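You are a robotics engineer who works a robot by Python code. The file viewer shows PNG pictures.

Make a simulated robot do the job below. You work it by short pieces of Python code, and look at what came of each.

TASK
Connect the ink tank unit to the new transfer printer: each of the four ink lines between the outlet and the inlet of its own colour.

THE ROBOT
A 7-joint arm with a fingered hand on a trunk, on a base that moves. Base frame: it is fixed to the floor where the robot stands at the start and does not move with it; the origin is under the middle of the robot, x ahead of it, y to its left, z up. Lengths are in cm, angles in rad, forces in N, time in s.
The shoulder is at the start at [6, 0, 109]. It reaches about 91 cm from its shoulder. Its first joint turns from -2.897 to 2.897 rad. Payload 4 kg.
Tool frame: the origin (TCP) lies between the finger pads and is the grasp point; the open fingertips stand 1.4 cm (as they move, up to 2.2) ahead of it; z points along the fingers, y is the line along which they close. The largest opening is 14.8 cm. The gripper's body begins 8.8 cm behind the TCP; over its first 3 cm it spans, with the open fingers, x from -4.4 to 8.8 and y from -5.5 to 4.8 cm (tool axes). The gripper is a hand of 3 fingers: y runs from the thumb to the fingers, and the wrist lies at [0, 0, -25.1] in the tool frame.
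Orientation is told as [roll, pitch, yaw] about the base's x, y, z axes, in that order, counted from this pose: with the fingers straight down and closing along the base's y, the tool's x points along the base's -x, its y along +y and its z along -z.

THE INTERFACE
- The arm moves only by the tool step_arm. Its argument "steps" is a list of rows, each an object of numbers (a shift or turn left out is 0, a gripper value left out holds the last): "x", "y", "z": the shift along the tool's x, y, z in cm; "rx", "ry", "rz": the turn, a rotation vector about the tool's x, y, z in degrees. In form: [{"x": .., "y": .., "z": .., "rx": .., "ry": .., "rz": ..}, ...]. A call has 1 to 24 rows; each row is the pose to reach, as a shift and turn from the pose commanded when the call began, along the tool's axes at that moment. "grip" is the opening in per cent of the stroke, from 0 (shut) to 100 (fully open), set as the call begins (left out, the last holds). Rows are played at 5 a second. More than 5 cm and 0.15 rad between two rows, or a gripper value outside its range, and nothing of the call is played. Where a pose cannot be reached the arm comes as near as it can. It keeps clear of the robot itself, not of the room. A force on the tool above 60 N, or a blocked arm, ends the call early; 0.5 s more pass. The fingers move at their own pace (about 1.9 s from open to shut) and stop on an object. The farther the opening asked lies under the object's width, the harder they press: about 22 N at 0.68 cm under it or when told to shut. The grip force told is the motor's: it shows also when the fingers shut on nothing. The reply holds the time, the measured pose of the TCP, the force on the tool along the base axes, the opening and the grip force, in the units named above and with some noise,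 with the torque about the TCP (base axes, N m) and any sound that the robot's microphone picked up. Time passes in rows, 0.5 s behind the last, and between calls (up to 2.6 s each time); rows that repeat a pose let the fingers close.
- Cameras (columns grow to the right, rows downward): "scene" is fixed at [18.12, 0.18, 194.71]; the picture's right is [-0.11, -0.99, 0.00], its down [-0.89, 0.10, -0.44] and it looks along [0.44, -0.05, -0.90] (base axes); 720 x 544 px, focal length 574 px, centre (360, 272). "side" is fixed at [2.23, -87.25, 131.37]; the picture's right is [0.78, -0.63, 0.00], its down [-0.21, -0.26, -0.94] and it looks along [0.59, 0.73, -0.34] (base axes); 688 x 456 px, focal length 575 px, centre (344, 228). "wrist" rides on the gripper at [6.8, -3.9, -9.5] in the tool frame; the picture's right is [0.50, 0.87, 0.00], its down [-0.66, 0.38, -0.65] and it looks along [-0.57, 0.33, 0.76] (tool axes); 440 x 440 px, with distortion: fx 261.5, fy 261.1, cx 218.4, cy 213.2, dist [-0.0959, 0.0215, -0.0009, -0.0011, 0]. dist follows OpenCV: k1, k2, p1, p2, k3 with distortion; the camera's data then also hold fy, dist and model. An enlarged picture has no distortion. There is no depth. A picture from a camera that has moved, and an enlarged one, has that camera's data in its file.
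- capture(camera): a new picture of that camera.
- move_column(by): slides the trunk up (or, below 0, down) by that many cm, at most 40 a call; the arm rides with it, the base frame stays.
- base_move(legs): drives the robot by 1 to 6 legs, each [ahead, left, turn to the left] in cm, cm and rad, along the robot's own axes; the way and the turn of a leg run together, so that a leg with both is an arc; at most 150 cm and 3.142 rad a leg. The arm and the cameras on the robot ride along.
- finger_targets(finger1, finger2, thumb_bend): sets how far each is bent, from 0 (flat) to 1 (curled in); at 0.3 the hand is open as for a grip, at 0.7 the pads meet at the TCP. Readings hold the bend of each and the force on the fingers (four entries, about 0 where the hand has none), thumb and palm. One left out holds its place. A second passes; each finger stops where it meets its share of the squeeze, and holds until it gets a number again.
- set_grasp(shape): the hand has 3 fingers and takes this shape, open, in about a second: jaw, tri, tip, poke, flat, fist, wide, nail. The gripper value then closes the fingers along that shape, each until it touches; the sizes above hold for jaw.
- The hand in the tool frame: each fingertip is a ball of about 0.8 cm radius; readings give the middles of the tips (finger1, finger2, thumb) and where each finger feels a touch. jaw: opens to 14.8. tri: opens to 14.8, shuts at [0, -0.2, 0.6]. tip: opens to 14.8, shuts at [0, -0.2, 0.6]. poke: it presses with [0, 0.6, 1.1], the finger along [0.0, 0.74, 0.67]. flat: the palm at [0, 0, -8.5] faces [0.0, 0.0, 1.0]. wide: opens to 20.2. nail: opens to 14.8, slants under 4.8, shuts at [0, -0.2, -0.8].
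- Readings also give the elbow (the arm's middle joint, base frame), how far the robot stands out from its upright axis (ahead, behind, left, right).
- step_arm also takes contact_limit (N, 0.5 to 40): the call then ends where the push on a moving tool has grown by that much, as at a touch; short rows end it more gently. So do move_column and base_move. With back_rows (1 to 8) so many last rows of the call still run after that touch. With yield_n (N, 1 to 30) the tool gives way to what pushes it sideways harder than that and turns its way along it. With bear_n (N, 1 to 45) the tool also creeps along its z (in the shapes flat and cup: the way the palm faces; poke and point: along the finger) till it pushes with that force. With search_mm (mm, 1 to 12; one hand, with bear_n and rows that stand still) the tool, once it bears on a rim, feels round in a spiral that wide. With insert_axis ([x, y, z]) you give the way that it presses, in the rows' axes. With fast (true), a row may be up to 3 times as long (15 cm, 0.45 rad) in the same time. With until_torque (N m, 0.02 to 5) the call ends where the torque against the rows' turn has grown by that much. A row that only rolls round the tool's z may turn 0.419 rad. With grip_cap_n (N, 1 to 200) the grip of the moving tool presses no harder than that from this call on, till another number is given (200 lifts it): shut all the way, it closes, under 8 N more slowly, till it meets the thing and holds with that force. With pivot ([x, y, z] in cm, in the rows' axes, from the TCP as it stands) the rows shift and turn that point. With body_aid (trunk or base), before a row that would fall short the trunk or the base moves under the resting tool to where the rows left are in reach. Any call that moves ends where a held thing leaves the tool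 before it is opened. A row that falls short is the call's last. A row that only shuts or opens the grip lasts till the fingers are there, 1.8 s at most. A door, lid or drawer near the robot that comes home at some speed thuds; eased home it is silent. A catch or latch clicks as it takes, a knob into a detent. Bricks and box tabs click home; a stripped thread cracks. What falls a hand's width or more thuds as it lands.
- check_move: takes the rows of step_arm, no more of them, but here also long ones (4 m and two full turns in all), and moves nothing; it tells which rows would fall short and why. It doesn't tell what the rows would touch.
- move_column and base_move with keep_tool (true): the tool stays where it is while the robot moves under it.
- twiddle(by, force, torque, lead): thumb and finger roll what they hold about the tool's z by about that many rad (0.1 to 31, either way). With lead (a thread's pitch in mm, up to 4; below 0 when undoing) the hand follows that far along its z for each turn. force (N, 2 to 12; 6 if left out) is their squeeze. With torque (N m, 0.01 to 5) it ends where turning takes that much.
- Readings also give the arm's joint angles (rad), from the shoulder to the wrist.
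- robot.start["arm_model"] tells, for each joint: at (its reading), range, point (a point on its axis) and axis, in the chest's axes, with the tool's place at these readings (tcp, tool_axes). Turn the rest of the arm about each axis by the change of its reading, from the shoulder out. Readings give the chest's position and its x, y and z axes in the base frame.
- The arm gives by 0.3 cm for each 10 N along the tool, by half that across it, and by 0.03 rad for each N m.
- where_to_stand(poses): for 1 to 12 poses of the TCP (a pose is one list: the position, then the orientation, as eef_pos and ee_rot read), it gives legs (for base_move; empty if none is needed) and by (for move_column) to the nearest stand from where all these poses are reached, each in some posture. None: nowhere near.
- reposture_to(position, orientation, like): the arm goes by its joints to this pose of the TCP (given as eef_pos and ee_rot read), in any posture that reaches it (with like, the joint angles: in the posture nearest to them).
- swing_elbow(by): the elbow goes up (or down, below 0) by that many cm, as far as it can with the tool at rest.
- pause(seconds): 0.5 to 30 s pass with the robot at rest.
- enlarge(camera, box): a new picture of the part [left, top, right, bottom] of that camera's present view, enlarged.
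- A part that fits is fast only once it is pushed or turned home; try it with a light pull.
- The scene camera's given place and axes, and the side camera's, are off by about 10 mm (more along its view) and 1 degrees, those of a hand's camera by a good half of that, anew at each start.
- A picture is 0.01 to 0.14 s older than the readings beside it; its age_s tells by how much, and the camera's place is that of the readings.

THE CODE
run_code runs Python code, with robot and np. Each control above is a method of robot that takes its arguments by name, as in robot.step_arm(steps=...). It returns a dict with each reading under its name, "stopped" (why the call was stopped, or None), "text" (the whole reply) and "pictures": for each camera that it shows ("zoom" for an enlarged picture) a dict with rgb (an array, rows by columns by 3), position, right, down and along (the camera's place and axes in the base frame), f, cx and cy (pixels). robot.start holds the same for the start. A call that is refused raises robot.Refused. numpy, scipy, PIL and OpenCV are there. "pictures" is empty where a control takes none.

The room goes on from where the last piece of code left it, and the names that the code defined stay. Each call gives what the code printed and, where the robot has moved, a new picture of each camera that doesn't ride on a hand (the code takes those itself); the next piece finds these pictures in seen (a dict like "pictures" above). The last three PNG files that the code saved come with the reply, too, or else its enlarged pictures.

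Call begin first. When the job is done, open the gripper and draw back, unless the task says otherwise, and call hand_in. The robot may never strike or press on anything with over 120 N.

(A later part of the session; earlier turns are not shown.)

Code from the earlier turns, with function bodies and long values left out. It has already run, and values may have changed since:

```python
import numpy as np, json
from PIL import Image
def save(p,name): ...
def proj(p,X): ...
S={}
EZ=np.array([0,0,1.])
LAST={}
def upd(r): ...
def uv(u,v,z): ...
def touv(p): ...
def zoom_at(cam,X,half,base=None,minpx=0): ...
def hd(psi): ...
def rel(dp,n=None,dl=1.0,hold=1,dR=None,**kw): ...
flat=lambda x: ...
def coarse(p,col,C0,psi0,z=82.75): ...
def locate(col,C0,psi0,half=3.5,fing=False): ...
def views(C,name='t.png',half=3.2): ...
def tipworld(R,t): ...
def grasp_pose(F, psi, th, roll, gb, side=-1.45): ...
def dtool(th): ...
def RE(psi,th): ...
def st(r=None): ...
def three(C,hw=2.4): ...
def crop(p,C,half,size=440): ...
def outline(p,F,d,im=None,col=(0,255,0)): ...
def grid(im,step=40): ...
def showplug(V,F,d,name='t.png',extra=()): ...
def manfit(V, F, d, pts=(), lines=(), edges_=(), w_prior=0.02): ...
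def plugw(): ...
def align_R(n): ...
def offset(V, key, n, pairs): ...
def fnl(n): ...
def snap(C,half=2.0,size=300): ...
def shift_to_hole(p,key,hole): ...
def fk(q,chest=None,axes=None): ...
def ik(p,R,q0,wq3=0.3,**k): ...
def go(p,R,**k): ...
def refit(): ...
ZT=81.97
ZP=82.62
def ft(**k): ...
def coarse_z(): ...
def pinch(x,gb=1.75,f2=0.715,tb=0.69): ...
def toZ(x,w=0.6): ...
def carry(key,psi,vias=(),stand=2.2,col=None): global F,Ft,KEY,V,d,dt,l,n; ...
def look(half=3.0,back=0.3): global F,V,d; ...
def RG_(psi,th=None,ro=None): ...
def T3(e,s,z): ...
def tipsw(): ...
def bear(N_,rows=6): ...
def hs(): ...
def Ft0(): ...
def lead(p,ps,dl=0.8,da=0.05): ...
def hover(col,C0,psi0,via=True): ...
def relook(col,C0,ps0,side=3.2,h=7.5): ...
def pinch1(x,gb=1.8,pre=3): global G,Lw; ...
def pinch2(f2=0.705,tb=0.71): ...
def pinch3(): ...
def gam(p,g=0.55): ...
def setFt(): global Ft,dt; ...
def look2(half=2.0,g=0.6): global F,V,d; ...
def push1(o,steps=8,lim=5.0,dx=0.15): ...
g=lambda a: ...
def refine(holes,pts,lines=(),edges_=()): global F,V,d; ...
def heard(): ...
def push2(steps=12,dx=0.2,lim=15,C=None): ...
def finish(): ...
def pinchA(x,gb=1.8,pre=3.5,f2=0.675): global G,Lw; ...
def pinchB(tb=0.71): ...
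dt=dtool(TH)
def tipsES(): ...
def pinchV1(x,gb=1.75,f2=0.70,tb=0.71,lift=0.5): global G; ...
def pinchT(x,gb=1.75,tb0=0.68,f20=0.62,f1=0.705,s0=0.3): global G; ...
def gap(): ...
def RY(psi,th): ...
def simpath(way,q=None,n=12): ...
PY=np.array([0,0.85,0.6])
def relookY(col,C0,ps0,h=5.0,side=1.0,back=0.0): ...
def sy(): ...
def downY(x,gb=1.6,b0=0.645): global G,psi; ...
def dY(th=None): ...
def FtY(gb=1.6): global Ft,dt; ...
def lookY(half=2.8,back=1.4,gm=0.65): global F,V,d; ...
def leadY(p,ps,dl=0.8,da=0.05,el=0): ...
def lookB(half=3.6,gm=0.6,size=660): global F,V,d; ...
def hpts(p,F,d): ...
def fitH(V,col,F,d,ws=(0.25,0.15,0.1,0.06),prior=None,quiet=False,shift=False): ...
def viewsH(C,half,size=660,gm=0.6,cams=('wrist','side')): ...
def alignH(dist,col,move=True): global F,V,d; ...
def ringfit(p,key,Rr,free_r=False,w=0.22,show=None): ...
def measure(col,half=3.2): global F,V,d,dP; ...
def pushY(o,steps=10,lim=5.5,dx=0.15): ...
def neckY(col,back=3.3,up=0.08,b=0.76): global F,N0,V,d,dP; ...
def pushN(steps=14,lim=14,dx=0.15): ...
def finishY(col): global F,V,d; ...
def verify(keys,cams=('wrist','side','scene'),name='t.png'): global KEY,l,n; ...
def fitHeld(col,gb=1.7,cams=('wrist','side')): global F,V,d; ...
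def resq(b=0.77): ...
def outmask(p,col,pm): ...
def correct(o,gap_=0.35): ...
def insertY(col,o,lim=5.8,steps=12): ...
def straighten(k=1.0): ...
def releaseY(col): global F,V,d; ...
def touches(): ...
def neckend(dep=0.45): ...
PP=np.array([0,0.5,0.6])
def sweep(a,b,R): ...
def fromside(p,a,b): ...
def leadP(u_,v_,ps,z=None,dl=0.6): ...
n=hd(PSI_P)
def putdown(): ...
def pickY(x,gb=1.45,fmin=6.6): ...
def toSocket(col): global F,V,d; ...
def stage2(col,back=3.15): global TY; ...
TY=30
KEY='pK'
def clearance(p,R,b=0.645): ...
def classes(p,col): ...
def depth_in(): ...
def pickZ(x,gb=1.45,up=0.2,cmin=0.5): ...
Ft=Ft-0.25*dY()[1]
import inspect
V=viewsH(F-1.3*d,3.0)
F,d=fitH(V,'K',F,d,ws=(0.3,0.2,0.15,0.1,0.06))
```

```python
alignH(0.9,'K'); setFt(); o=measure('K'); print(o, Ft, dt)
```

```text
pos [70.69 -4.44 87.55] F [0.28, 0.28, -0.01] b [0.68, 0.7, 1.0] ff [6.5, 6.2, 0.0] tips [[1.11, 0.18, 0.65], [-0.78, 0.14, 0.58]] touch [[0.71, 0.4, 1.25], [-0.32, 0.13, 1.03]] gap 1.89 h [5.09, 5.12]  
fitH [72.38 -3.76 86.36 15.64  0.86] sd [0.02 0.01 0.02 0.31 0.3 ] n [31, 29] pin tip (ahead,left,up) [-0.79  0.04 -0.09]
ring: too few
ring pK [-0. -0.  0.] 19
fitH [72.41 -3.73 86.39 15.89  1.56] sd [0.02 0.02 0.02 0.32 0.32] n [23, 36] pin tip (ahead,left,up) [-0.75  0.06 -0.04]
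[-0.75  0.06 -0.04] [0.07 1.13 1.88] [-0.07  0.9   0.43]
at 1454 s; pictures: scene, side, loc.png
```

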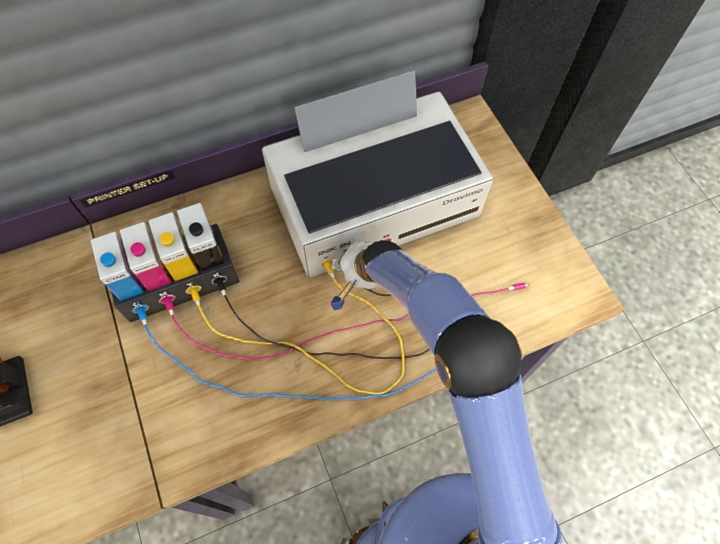

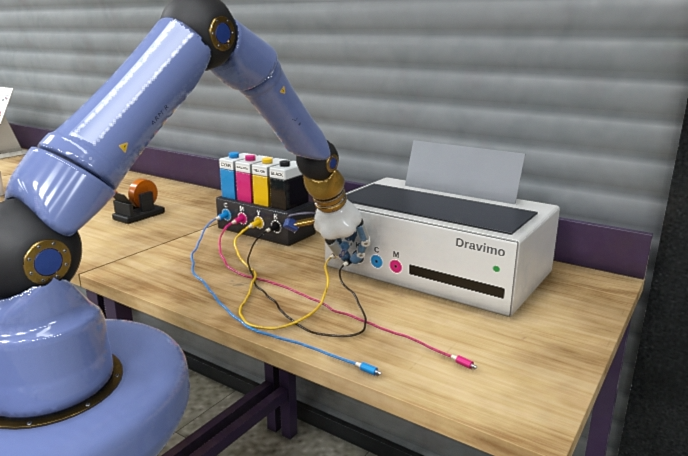

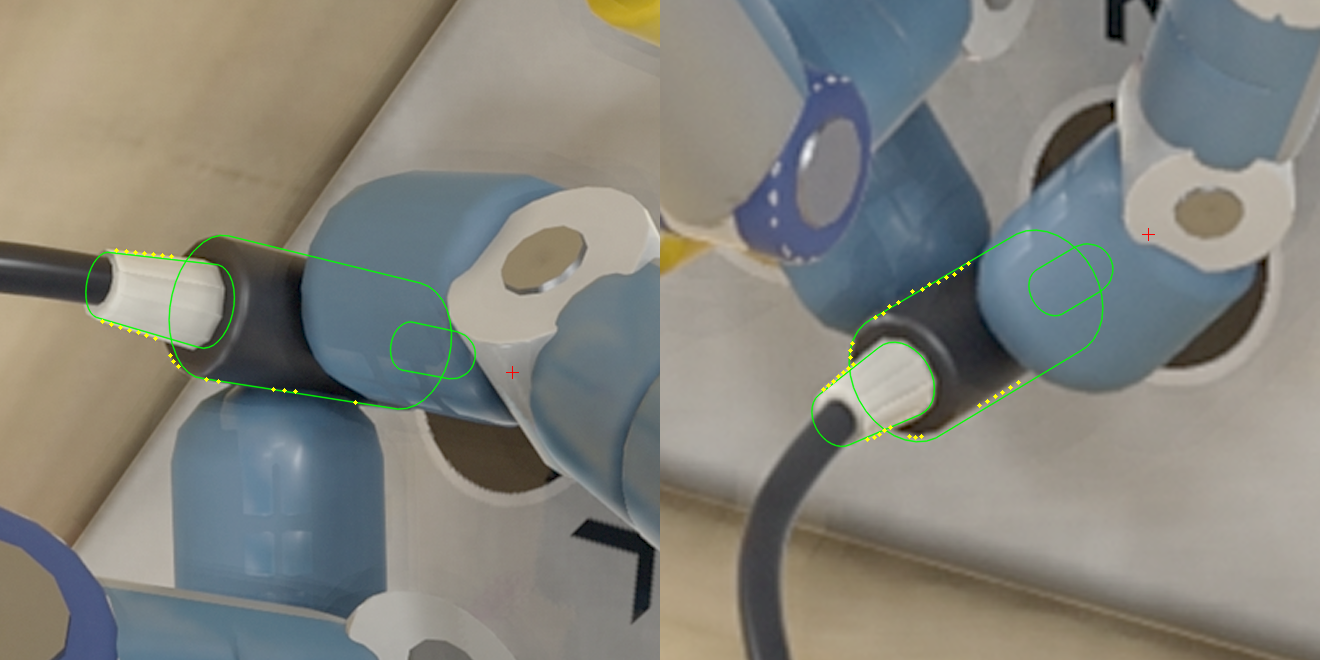

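```python
correct(o); o=measure('K'); o=insertY('K',o); print(o); touches()
```

```text
pos [71.19 -4.33 87.67] F [-0.04, 0.01, -0.52] b [0.68, 0.7, 1.0] ff [6.3, 6.1, 0.2] tips [[1.11, 0.18, 0.65], [-0.78, 0.14, 0.58]] touch [[0.73, 0.44, 1.29], [-0.39, 0.31, 1.05]] gap 1.89 h [5.2, 5.23]  
ring pK [ 0.16 -0.09  0.  ] 7
ring pK [-0.01  0.    0.  ] 37
fitH [72.76 -3.71 86.59 18.02  3.51] sd [0.02 0.01 0.01 0.25 0.25] n [25, 32] pin tip (ahead,left,up) [-0.42  0.02  0.19]
[ 0.11 -0.16  0.18]
ring pK [-0.04  0.02  0.  ] 15
ring pK [-0. -0.  0.] 40
fitH [73.05 -3.59 86.43 18.48  4.11] sd [0.02 0.02 0.02 0.31 0.3 ] n [23, 35] pin tip (ahead,left,up) [-0.1   0.06  0.03]
0 [ 0.28  0.42 -0.13] [6.4, 6.4] 
ring pK [0.09 0.14 0.  ] 18
ring pK [-0. -0.  0.] 33
fitH [73.48 -3.67 85.91 14.42 -2.81] sd [0.02 0.03 0.02 0.57 0.47] n [17, 7] pin tip (ahead,left,up) [ 0.29 -0.21 -0.59]
1 [-0.71 -0.44 -0.5 ] [6.6, 6.5] 
ring pK [-0.08 -0.    0.  ] 16
ring pK [-0. -0.  0.] 31
fitH [73.45 -3.71 86.2  18.09 11.72] sd [0.02 0.02 0.02 0.43 0.5 ] n [28, 27] pin tip (ahead,left,up) [ 0.23 -0.18 -0.07]
2 [-2.22 -0.28 -1.17] [6.7, 6.5] 
ring pK [ 0.02 -0.01  0.  ] 18
ring pK [-0. -0.  0.] 30
fitH [73.34 -3.64 86.34 22.81 15.32] sd [0.02 0.02 0.02 0.37 0.47] n [26, 29] pin tip (ahead,left,up) [ 0.13 -0.01  0.12]
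3 [-2.73  0.12 -1.25] [6.7, 6.6] 
ring pK [0.03 0.01 0.  ] 20
ring pK [-0.01  0.    0.  ] 38
fitH [73.36 -3.62 86.24 24.47 10.04] sd [0.01 0.02 0.02 0.31 0.37] n [22, 35] pin tip (ahead,left,up) [ 0.17  0.03 -0.06]
4 [-2.96 -0.32 -0.16] [6.2, 6.2] 
ring pK [-0.12  0.09 -0.  ] 18
ring pK [-0.  0.  0.] 33
fitH [73.39 -3.61 86.22 24.53 11.43] sd [0.01 0.01 0.02 0.26 0.33] n [27, 38] pin tip (ahead,left,up) [ 0.2   0.03 -0.06]
5 [-2.89 -0.07 -0.07] [6.8, 6.2] 
ring pK [-0.13  0.09  0.  ] 16
ring pK [0.01 0.   0.  ] 36
fitH [73.39 -3.62 86.21 25.39 11.7 ] sd [0.02 0.02 0.02 0.32 0.39] n [23, 38] pin tip (ahead,left,up) [ 0.19  0.03 -0.06]
6 [-3.1  -0.31 -0.18] [6.4, 6.1] 
ring pK [-0.01  0.08  0.  ] 13
ring pK [-0. -0.  0.] 27
fitH [73.38 -3.9  85.97 22.5   2.89] sd [0.03 0.01 0.01 0.28 0.32] n [28, 14] pin tip (ahead,left,up) [ 0.12 -0.27 -0.44]
7 [-3.61 -0.69  0.43] [6.8, 6.8] 
ring pK [-0.01  0.08  0.  ] 11
ring pK [-0. -0.  0.] 27
fitH [73.5  -3.86 85.95 22.31  3.12] sd [0.02 0.01 0.01 0.32 0.37] n [31, 12] pin tip (ahead,left,up) [ 0.25 -0.27 -0.46]
8 [-3.94 -0.53 -0.45] [6.8, 7.5] 
ring pK [ 0.03 -0.05 -0.  ] 9
ring pK [ 0.01 -0.    0.  ] 27
fitH [73.39 -3.87 86.03 25.1   4.44] sd [0.01 0.01 0.01 0.27 0.32] n [30, 8] pin tip (ahead,left,up) [ 0.14 -0.2  -0.36]
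9 [-5.59 -0.45  0.89] [7.0, 8.9] 
ring pK [-0.01  0.1  -0.  ] 8
ring pK [ 0.01 -0.    0.  ] 24
fitH [73.43 -3.87 86.02 24.76  4.6 ] sd [0.01 0.01 0.01 0.27 0.31] n [30, 11] pin tip (ahead,left,up) [ 0.17 -0.22 -0.37]
10 [-5.31 -1.27  2.13] [0.0, 2.9] stopped in row 4: the held thing left the tool; the commanded pose is now the measured one
ring pK [-0.   -0.11  0.  ] 13
ring pK [0.01 0.   0.  ] 16
fitH [73.6  -3.82 85.98 24.51  4.5 ] sd [0.47 0.21 0.06 6.15 7.84] n [2, 1] pin tip (ahead,left,up) [ 0.35 -0.22 -0.41]
[ 0.35 -0.22 -0.41]
touch [ 0.   -2.5   2.37]
at 1471 s; pictures: scene, side, loc.png
```

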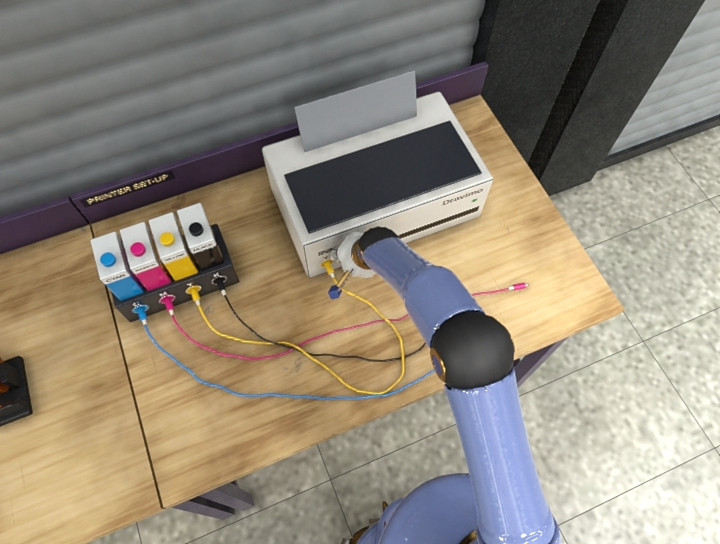

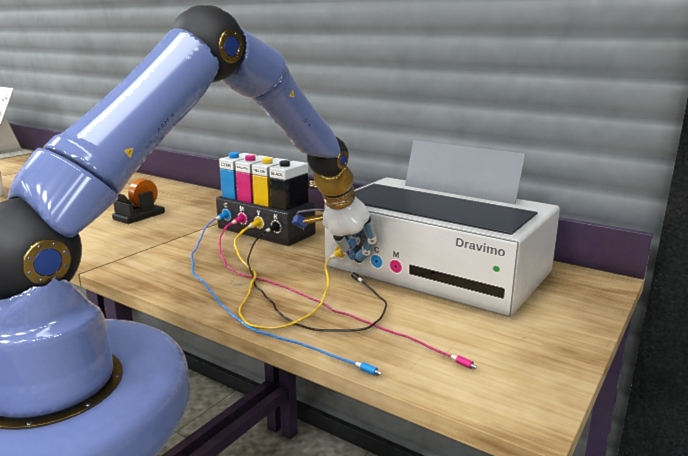

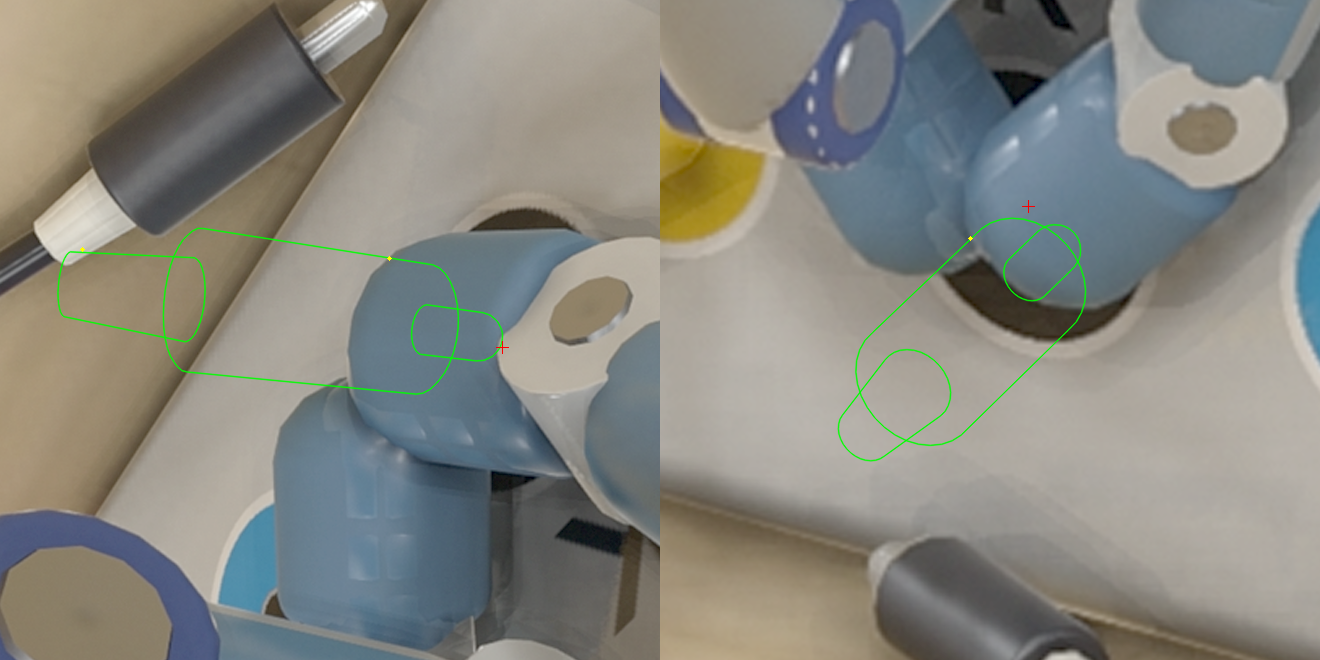

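```python
rel(-2.5*n+1.0*EZ,n=5,hold=2); sy()
ft(finger1=0.62,finger2=0.62); rel(-2*n+2*EZ,n=4,hold=2); sy()
save(robot.capture(camera='wrist')['pictures']['wrist'],'w.png')
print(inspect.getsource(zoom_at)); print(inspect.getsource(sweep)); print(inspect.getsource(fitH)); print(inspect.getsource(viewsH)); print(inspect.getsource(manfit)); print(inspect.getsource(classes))
```

```text
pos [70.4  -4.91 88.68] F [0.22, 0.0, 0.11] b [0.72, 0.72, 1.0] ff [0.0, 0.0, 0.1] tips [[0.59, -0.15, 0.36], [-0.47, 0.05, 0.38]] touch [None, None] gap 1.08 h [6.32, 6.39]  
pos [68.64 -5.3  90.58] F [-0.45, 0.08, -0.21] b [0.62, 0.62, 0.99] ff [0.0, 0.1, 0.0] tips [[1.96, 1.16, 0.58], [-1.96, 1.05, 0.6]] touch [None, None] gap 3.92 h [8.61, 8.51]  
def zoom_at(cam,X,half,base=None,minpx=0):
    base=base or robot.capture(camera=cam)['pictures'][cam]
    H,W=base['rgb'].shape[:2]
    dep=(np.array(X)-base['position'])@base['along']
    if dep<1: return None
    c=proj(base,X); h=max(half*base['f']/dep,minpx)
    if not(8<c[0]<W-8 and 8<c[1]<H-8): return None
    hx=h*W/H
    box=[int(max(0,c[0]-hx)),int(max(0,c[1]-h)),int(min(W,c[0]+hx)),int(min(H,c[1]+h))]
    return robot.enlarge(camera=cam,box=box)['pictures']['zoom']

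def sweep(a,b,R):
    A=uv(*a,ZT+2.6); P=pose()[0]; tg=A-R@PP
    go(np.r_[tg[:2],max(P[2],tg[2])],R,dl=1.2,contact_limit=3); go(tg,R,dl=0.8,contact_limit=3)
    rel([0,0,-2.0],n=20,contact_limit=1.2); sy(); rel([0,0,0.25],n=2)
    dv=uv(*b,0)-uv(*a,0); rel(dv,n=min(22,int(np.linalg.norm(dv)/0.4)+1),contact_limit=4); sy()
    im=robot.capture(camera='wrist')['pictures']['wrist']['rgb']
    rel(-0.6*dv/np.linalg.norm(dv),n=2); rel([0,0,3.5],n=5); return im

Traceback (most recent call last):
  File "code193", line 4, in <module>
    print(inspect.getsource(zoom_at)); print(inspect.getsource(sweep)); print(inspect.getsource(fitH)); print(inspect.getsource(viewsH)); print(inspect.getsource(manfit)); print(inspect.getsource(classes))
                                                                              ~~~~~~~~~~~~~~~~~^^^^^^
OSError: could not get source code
at 1475 s; pictures: scene, side, w.png
```

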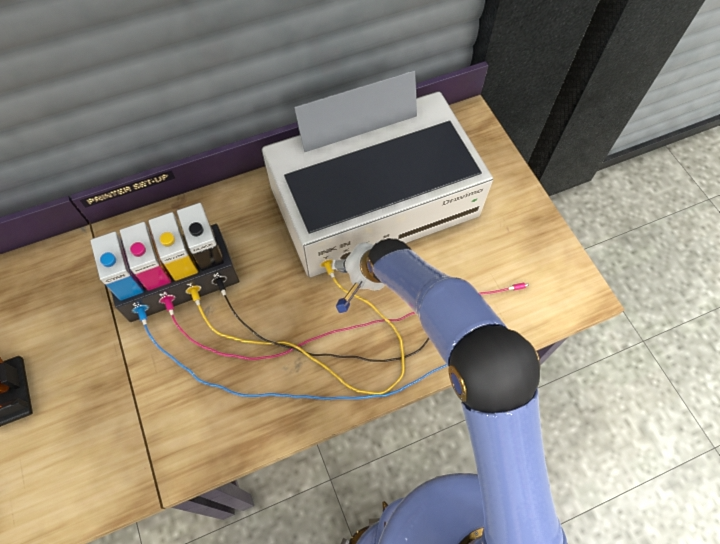

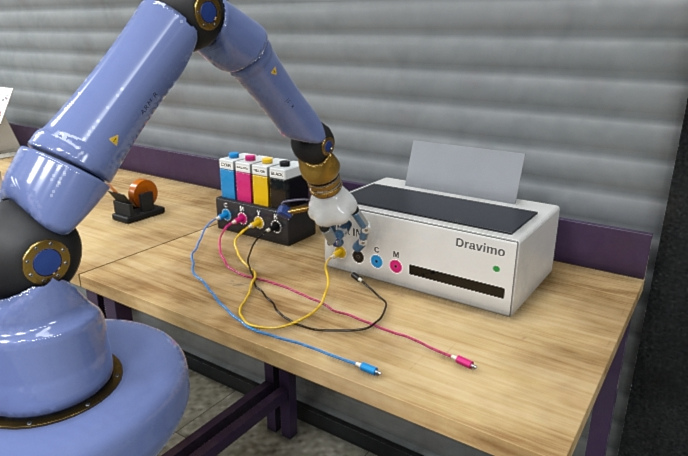

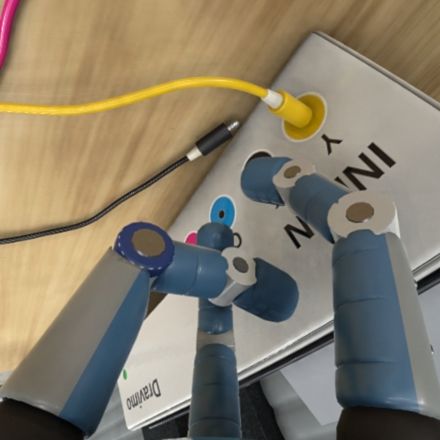

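```python
s0=zoom_at('side',uv(55,-32,ZT),14)
im=Image.fromarray(s0['rgb']).resize((s0['rgb'].shape[1]*2,s0['rgb'].shape[0]*2),Image.LANCZOS)
from PIL import ImageDraw
dr=ImageDraw.Draw(im)
for u_ in range(40,71,5):
    for v_ in range(-60,-9,5):
        c=proj(s0,uv(u_,v_,ZT+0.2))*2
        dr.ellipse([c[0]-2,c[1]-2,c[0]+2,c[1]+2],fill=(255,0,0)); dr.text((c[0]+3,c[1]-10),'%d,%d'%(u_,v_),fill=(0,0,160))
im.save('t.png')
```

```text
at 1475 s; pictures: t.png
```

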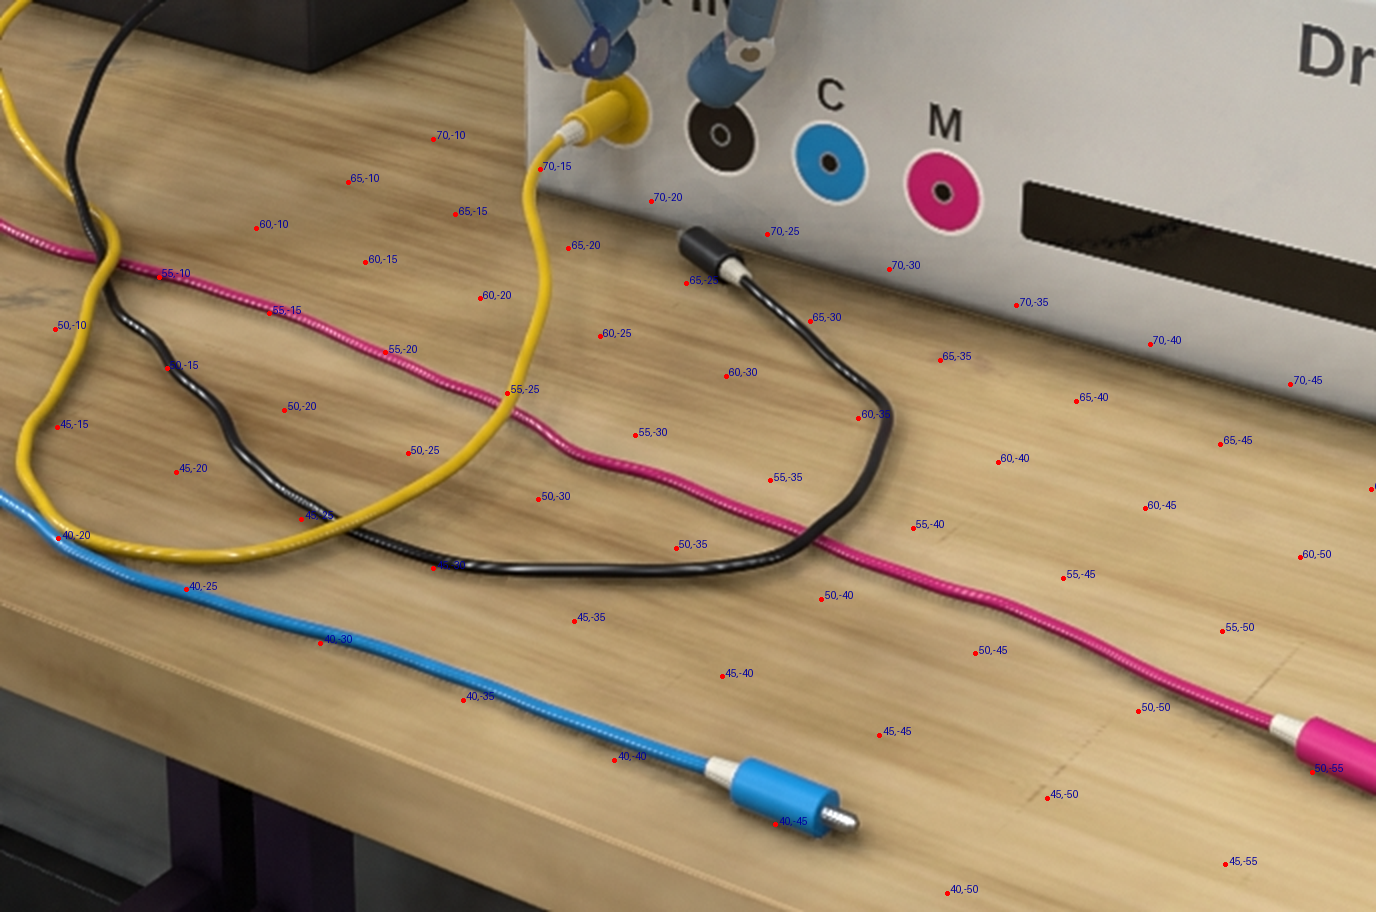

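```python
ft(finger1=0.69,finger2=0.69)
im=sweep((57.7,-31.5),(57.3,-42.5),RY(16,25))
def gridview(c=(55,-32),half=14):
    global s0
    s0=zoom_at('side',uv(*c,ZT),half)
    im=Image.fromarray(s0['rgb']).resize((s0['rgb'].shape[1]*2,s0['rgb'].shape[0]*2),Image.LANCZOS); dr=ImageDraw.Draw(im)
    for u_ in range(40,71,5):
        for v_ in range(-65,-9,5):
            q=proj(s0,uv(u_,v_,ZT+0.2))*2
            dr.ellipse([q[0]-2,q[1]-2,q[0]+2,q[1]+2],fill=(255,0,0)); dr.text((q[0]+3,q[1]-10),'%d,%d'%(u_,v_),fill=(0,0,160))
    im.save('t.png')
rel([0,0,3],n=3); gridview()
```

```text
pos [ 63.41 -14.92  83.29] F [-0.8, 0.5, 0.5] b [0.69, 0.69, 1.0] ff [0.1, 0.2, 0.1] tips [[0.81, 0.56, 0.65], [-0.92, 0.52, 0.62]] touch [None, None] gap 1.73 h [0.96, 0.98] STOP stopped in row 17: the force on the tool changed by as much  
pos [ 66.08 -25.59  83.67] F [1.1, -1.1, -0.8] b [0.69, 0.69, 1.0] ff [0.1, 0.0, 0.0] tips [[0.76, 0.48, 0.62], [-0.92, 0.52, 0.62]] touch [None, None] gap 1.68 h [1.34, 1.36]
at 1498 s; pictures: scene, side, t.png
```

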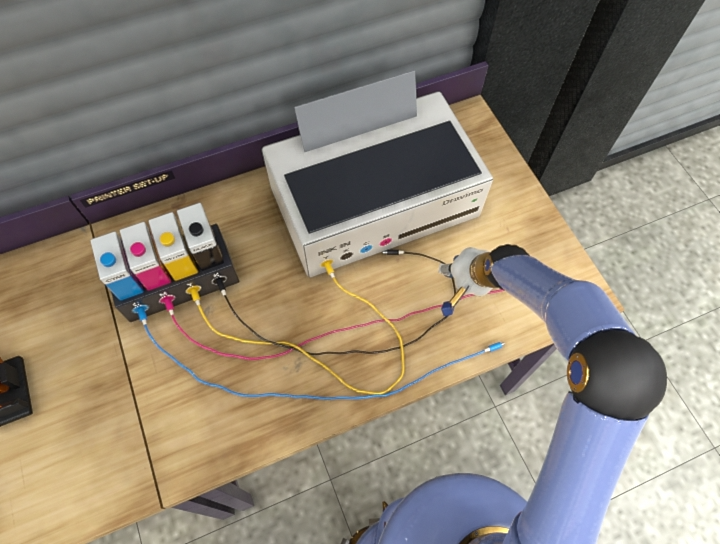

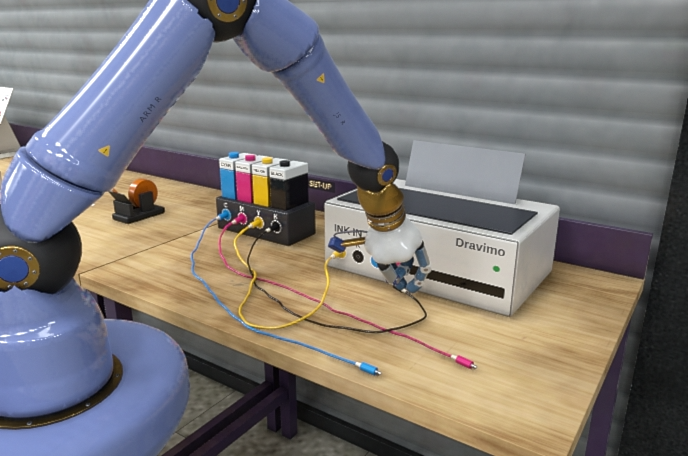

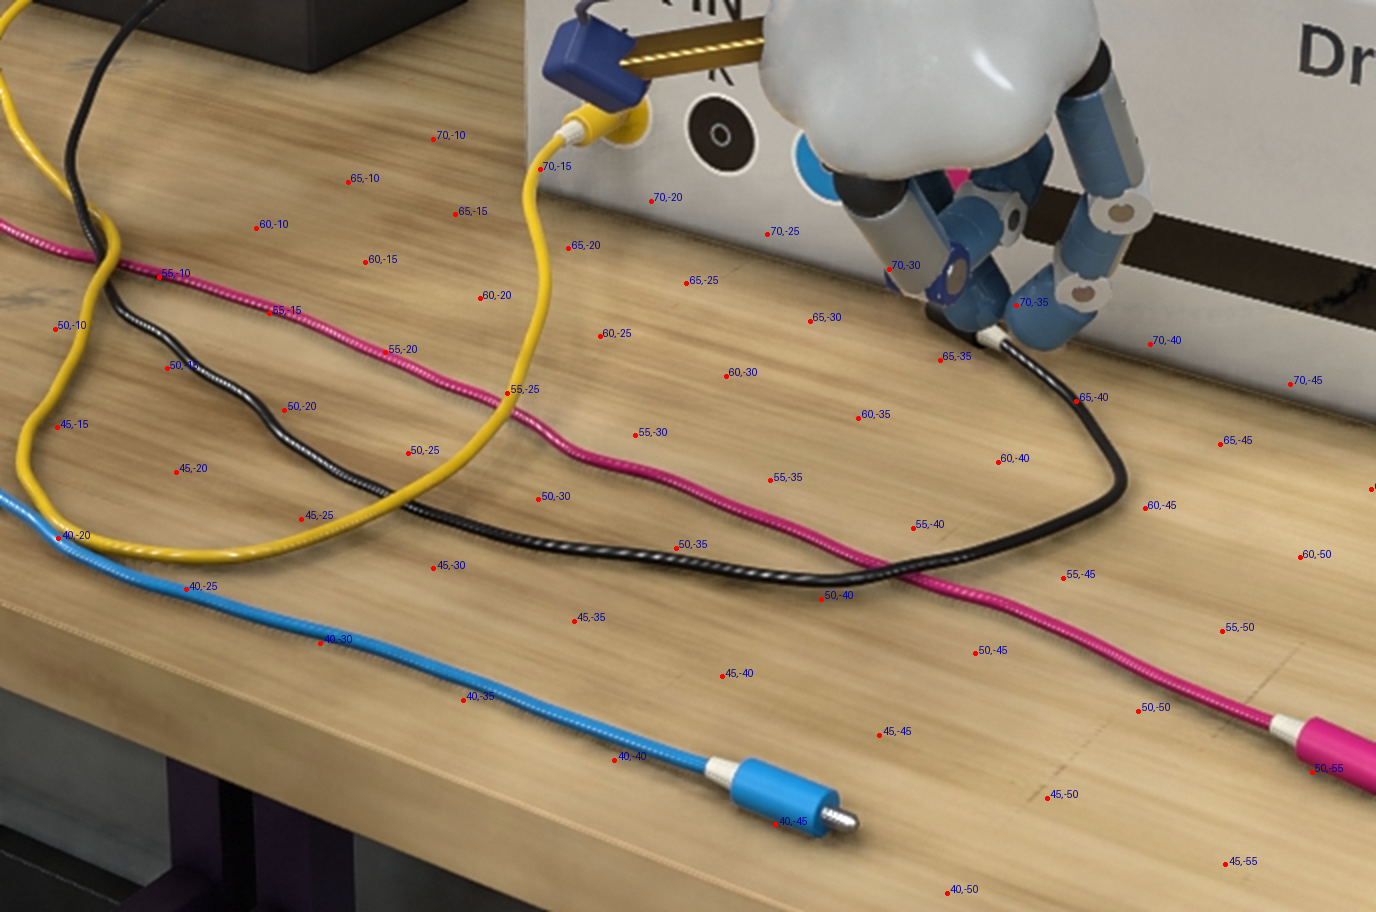

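```python
R=RY(16,25); print(clearance(uv(67.3,-40,ZT+1)-R@PP,R,b=0.69))
im=sweep((67.3,-40.0),(58.5,-41),R)
rel([0,0,3]+uv(0,-6,0)-uv(0,0,0),n=5); gridview((55,-36))
```

```text
1.8
pos [ 75.09 -20.44  83.4 ] F [0.4, -1.1, 1.9] b [0.69, 0.69, 1.0] ff [0.1, 2.2, 0.1] tips [[0.9, 0.57, 0.67], [-0.8, 0.55, 0.61]] touch [None, [-0.97, -0.02, 1.57]] gap 1.70 h [1.07, 1.11] STOP stopped in row 19: the force on the tool changed by as much  
pos [ 66.84 -23.59  83.69] F [-0.2, 0.3, -0.1] b [0.69, 0.69, 1.0] ff [0.0, 0.0, 0.0] tips [[0.97, 0.44, 0.52], [-0.9, 0.5, 0.58]] touch [None, None] gap 1.87 h [1.44, 1.41]
at 1521 s; pictures: scene, side, t.png
```

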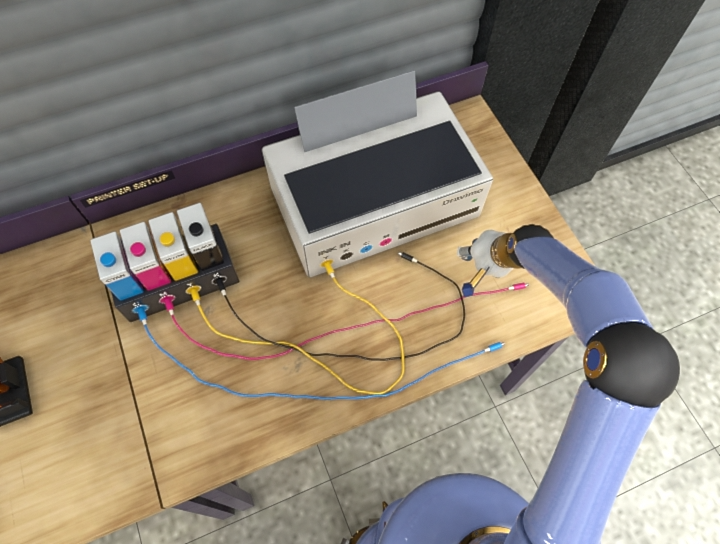

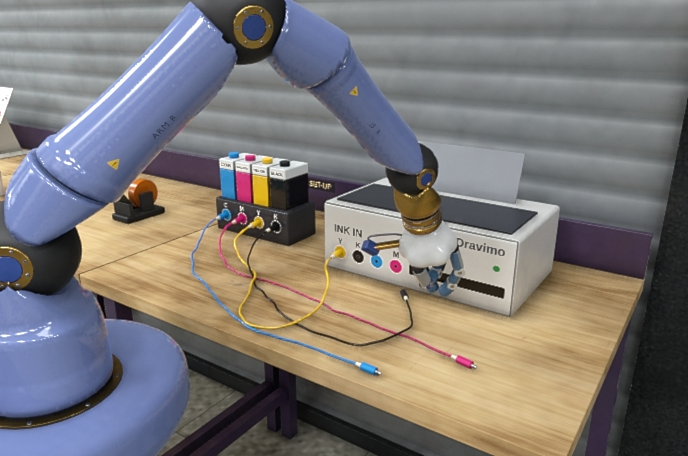

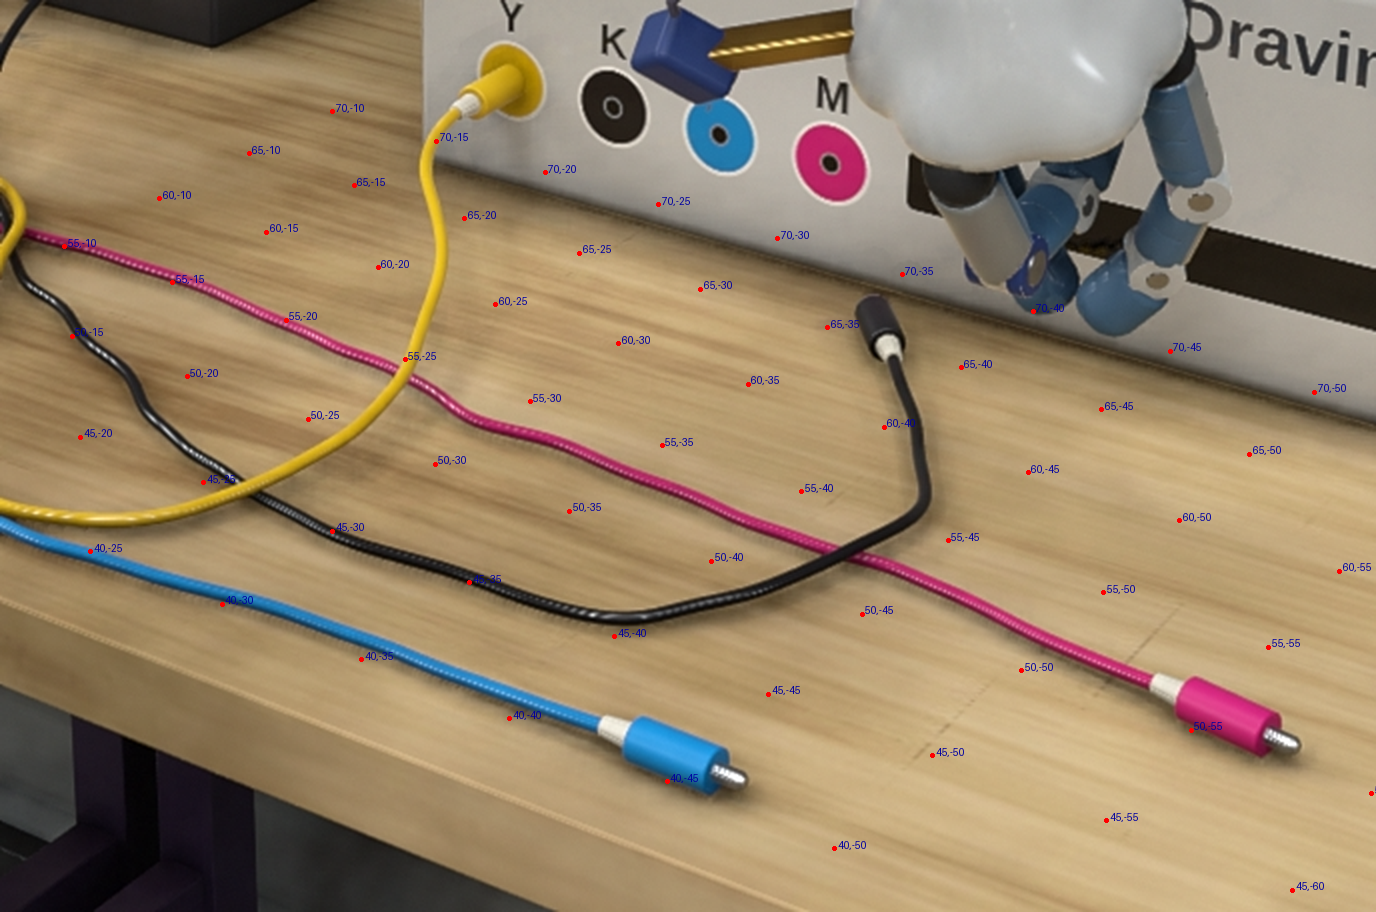

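```python
C0,ps0=fromside(s0,(873/2,310/2),(885/2,342/2))
R=RY(ps0,TY); print(clearance(C0-R@PY,R))
ft(finger1=0.645,finger2=0.645)
x=relookY('K',C0,ps0,h=4.5,side=1.2,back=1.5); R=RY(x[3],TY); print(clearance(x[:3]-1.45*hd(x[3])-R@PY,R))
print(PY,PP)
```

```text
[ 65.3  -36.76  82.62] 55.2
2.0
plug K [ 75.32 -15.52  82.48  56.58   0.  ] iou 0.59 sd [0.06 0.01 0.04 0.24 0.  ]
front at [ 68.04 -35.46  82.62]
0.3
[0.   0.85 0.6 ] [0.  0.5 0.6]
at 1527 s; pictures: scene, side, w.png, loc.png
```

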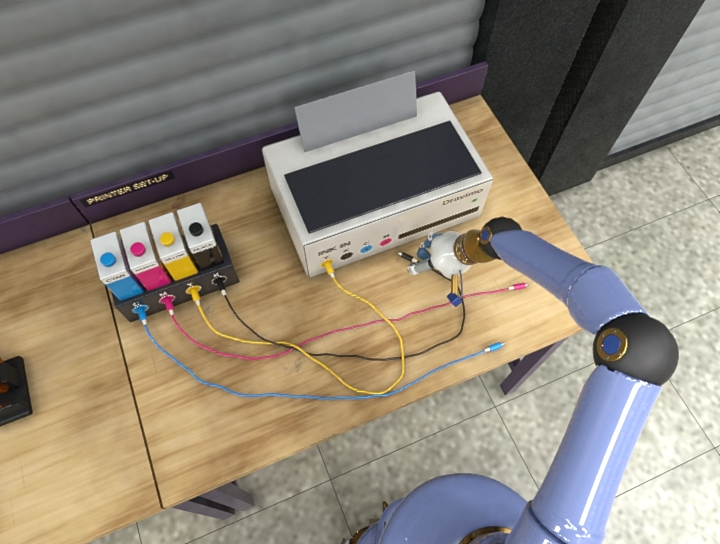

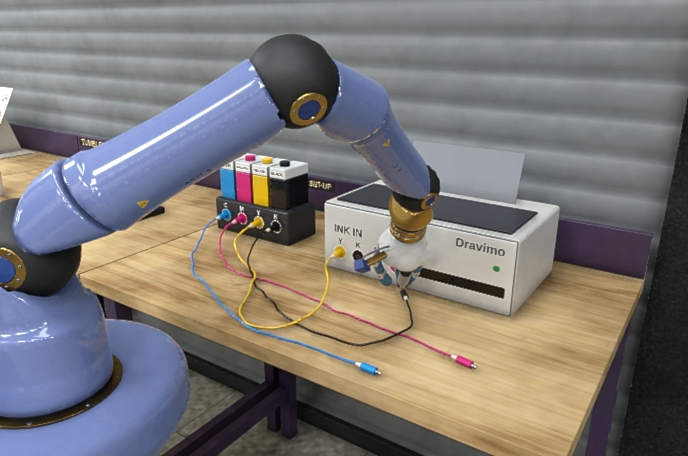

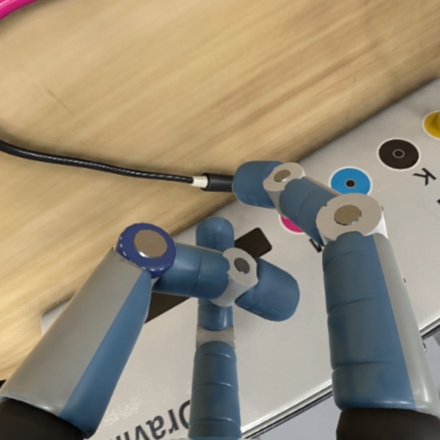

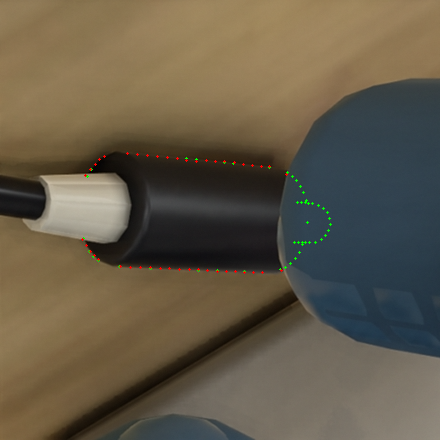

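```python
rel(uv(-4,0,0)-uv(0,0,0),n=4)
ft(finger1=0.69,finger2=0.69)
im=sweep((57.6,-38.0),(54.8,-46),RY(16,25))
rel([0,0,3]+uv(0,-6,0)-uv(0,0,0),n=5); gridview((55,-36))
```

```text
pos [ 64.99 -21.15  83.32] F [0.8, -0.3, 0.9] b [0.69, 0.69, 1.0] ff [0.0, 1.3, 0.1] tips [[0.87, 0.44, 0.62], [-0.86, 0.56, 0.56]] touch [None, [-0.88, 0.01, 1.57]] gap 1.74 h [0.98, 1.08] STOP stopped in row 17: the force on the tool changed by as much  
pos [ 64.43 -29.5   83.49] F [-0.4, 0.5, 1.4] b [0.69, 0.69, 1.0] ff [0.0, 0.1, 0.0] tips [[0.87, 0.44, 0.62], [-0.88, 0.49, 0.56]] touch [None, None] gap 1.75 h [1.14, 1.22]
at 1548 s; pictures: scene, side, t.png
```

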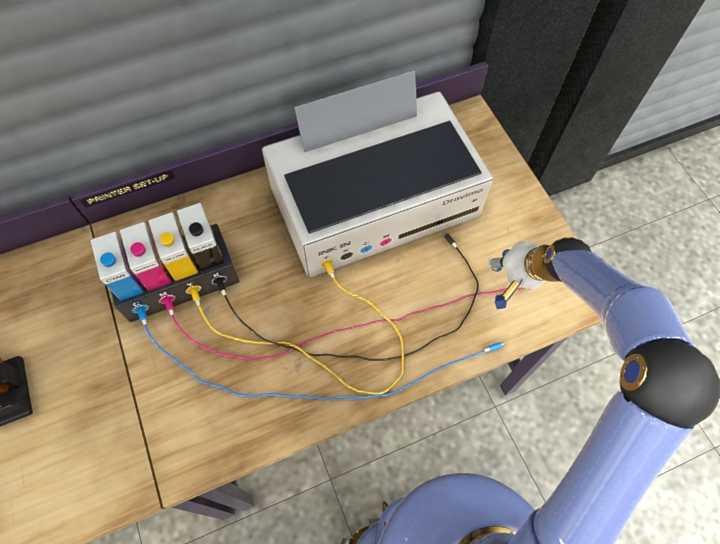

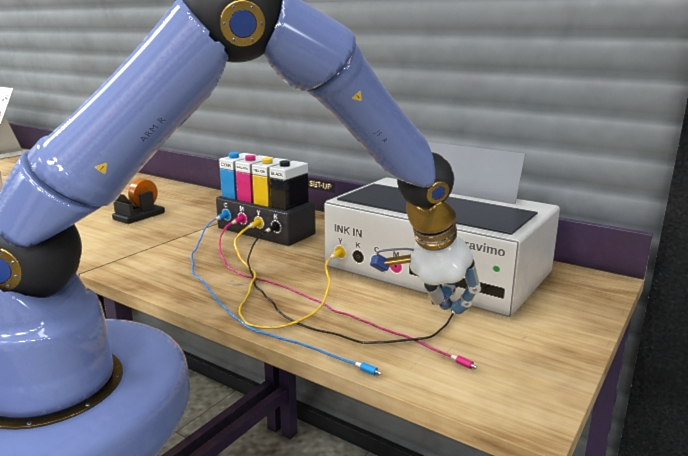

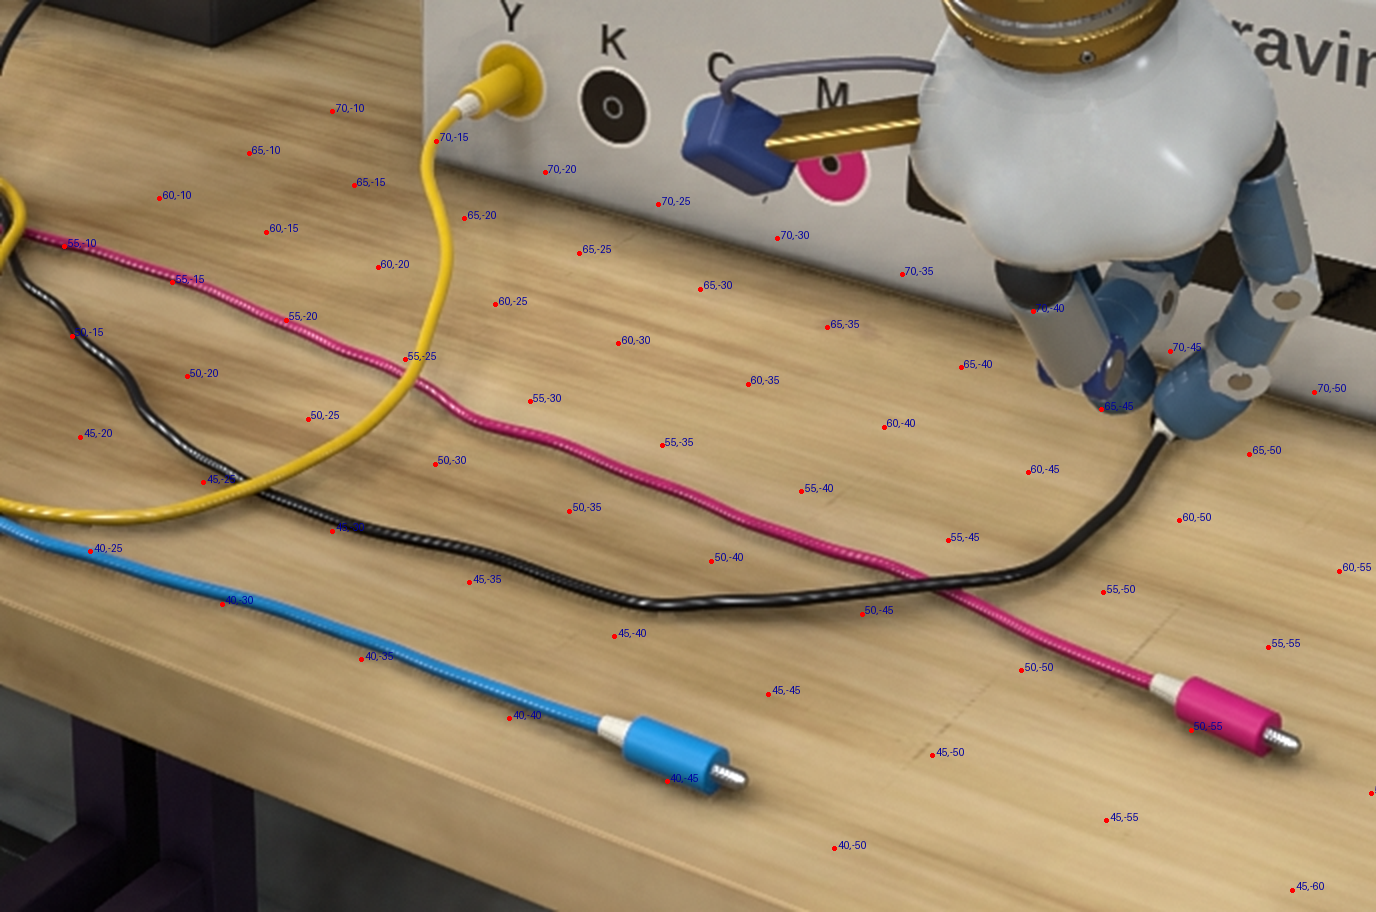

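```python
ft(finger1=0.645,finger2=0.645)
C0=uv(65.8,-46.8,ZP); ps0=35
x=relookY('K',C0,ps0,h=4.5,side=1.0,back=1.0); R=RY(x[3],TY); print(clearance(x[:3]-1.45*hd(x[3])-R@PY,R))
```

```text
plug K [ 80.23 -25.88  82.11  27.78  -0.  ] iou 0.78 sd [0.04 0.01 0.03 0.23 0.  ]
front at [ 69.41 -46.57  82.62]
0.6
at 1554 s; pictures: scene, side, w.png, loc.png
```

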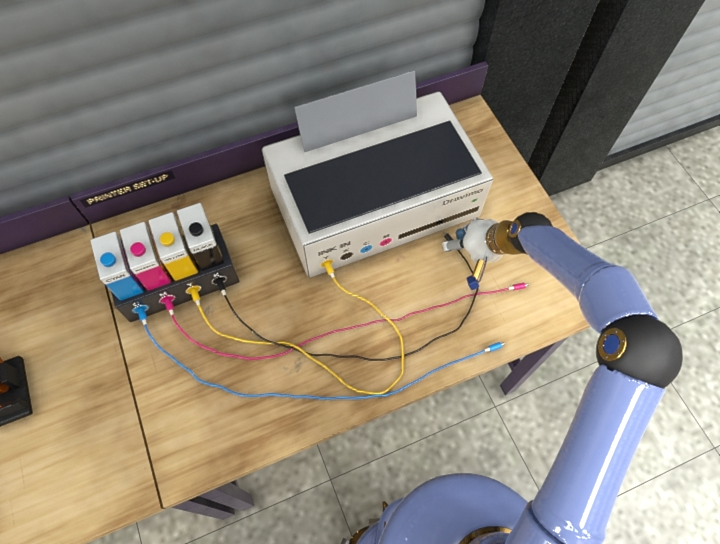

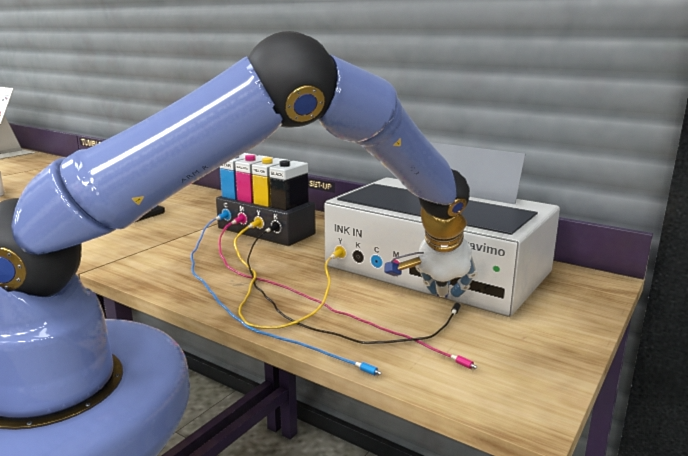

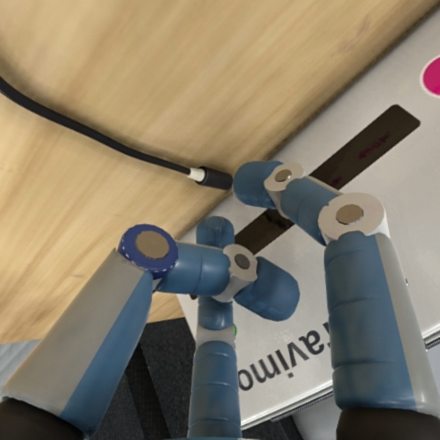

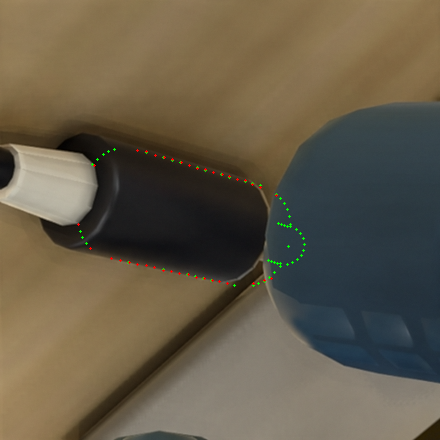

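```python
C0=uv(67.4,-46.8,ZP); ps0=28
R=RY(ps0,TY); print(clearance(C0+5.5*EZ+1.5*np.cross(EZ,hd(ps0))-0.5*hd(ps0)-R@PY,R))
x=relookY('K',C0,ps0,h=5.5,side=1.5,back=0.5); R=RY(x[3],TY); print(clearance(x[:3]-1.45*hd(x[3])-R@PY,R))
Image.open('loc.png').save('w.png')
V=viewsH(x[:3]-1.3*hd(x[3]),3.0); F,d=fitH(V,'K',x[:3],hd(x[3]),ws=(0.3,0.2,0.15,0.1,0.06)); print(touv(F))
```

```text
2.0
plug K [ 79.04 -26.    82.54  27.75   0.  ] iou 0.74 sd [0.03 0.01 0.03 0.27 0.  ]
front at [ 68.9  -46.5   82.62]
1.1
fitH [ 79.22 -26.01  82.43  27.43  -0.4 ] sd [0.01 0.01 0.01 0.14 0.27] n [49, 52] pin tip (ahead,left,up) [ -0.53 -23.05  -4.04]
[ 69.14 -46.59  82.43]
at 1557 s; pictures: scene, side, w.png, loc.png
```

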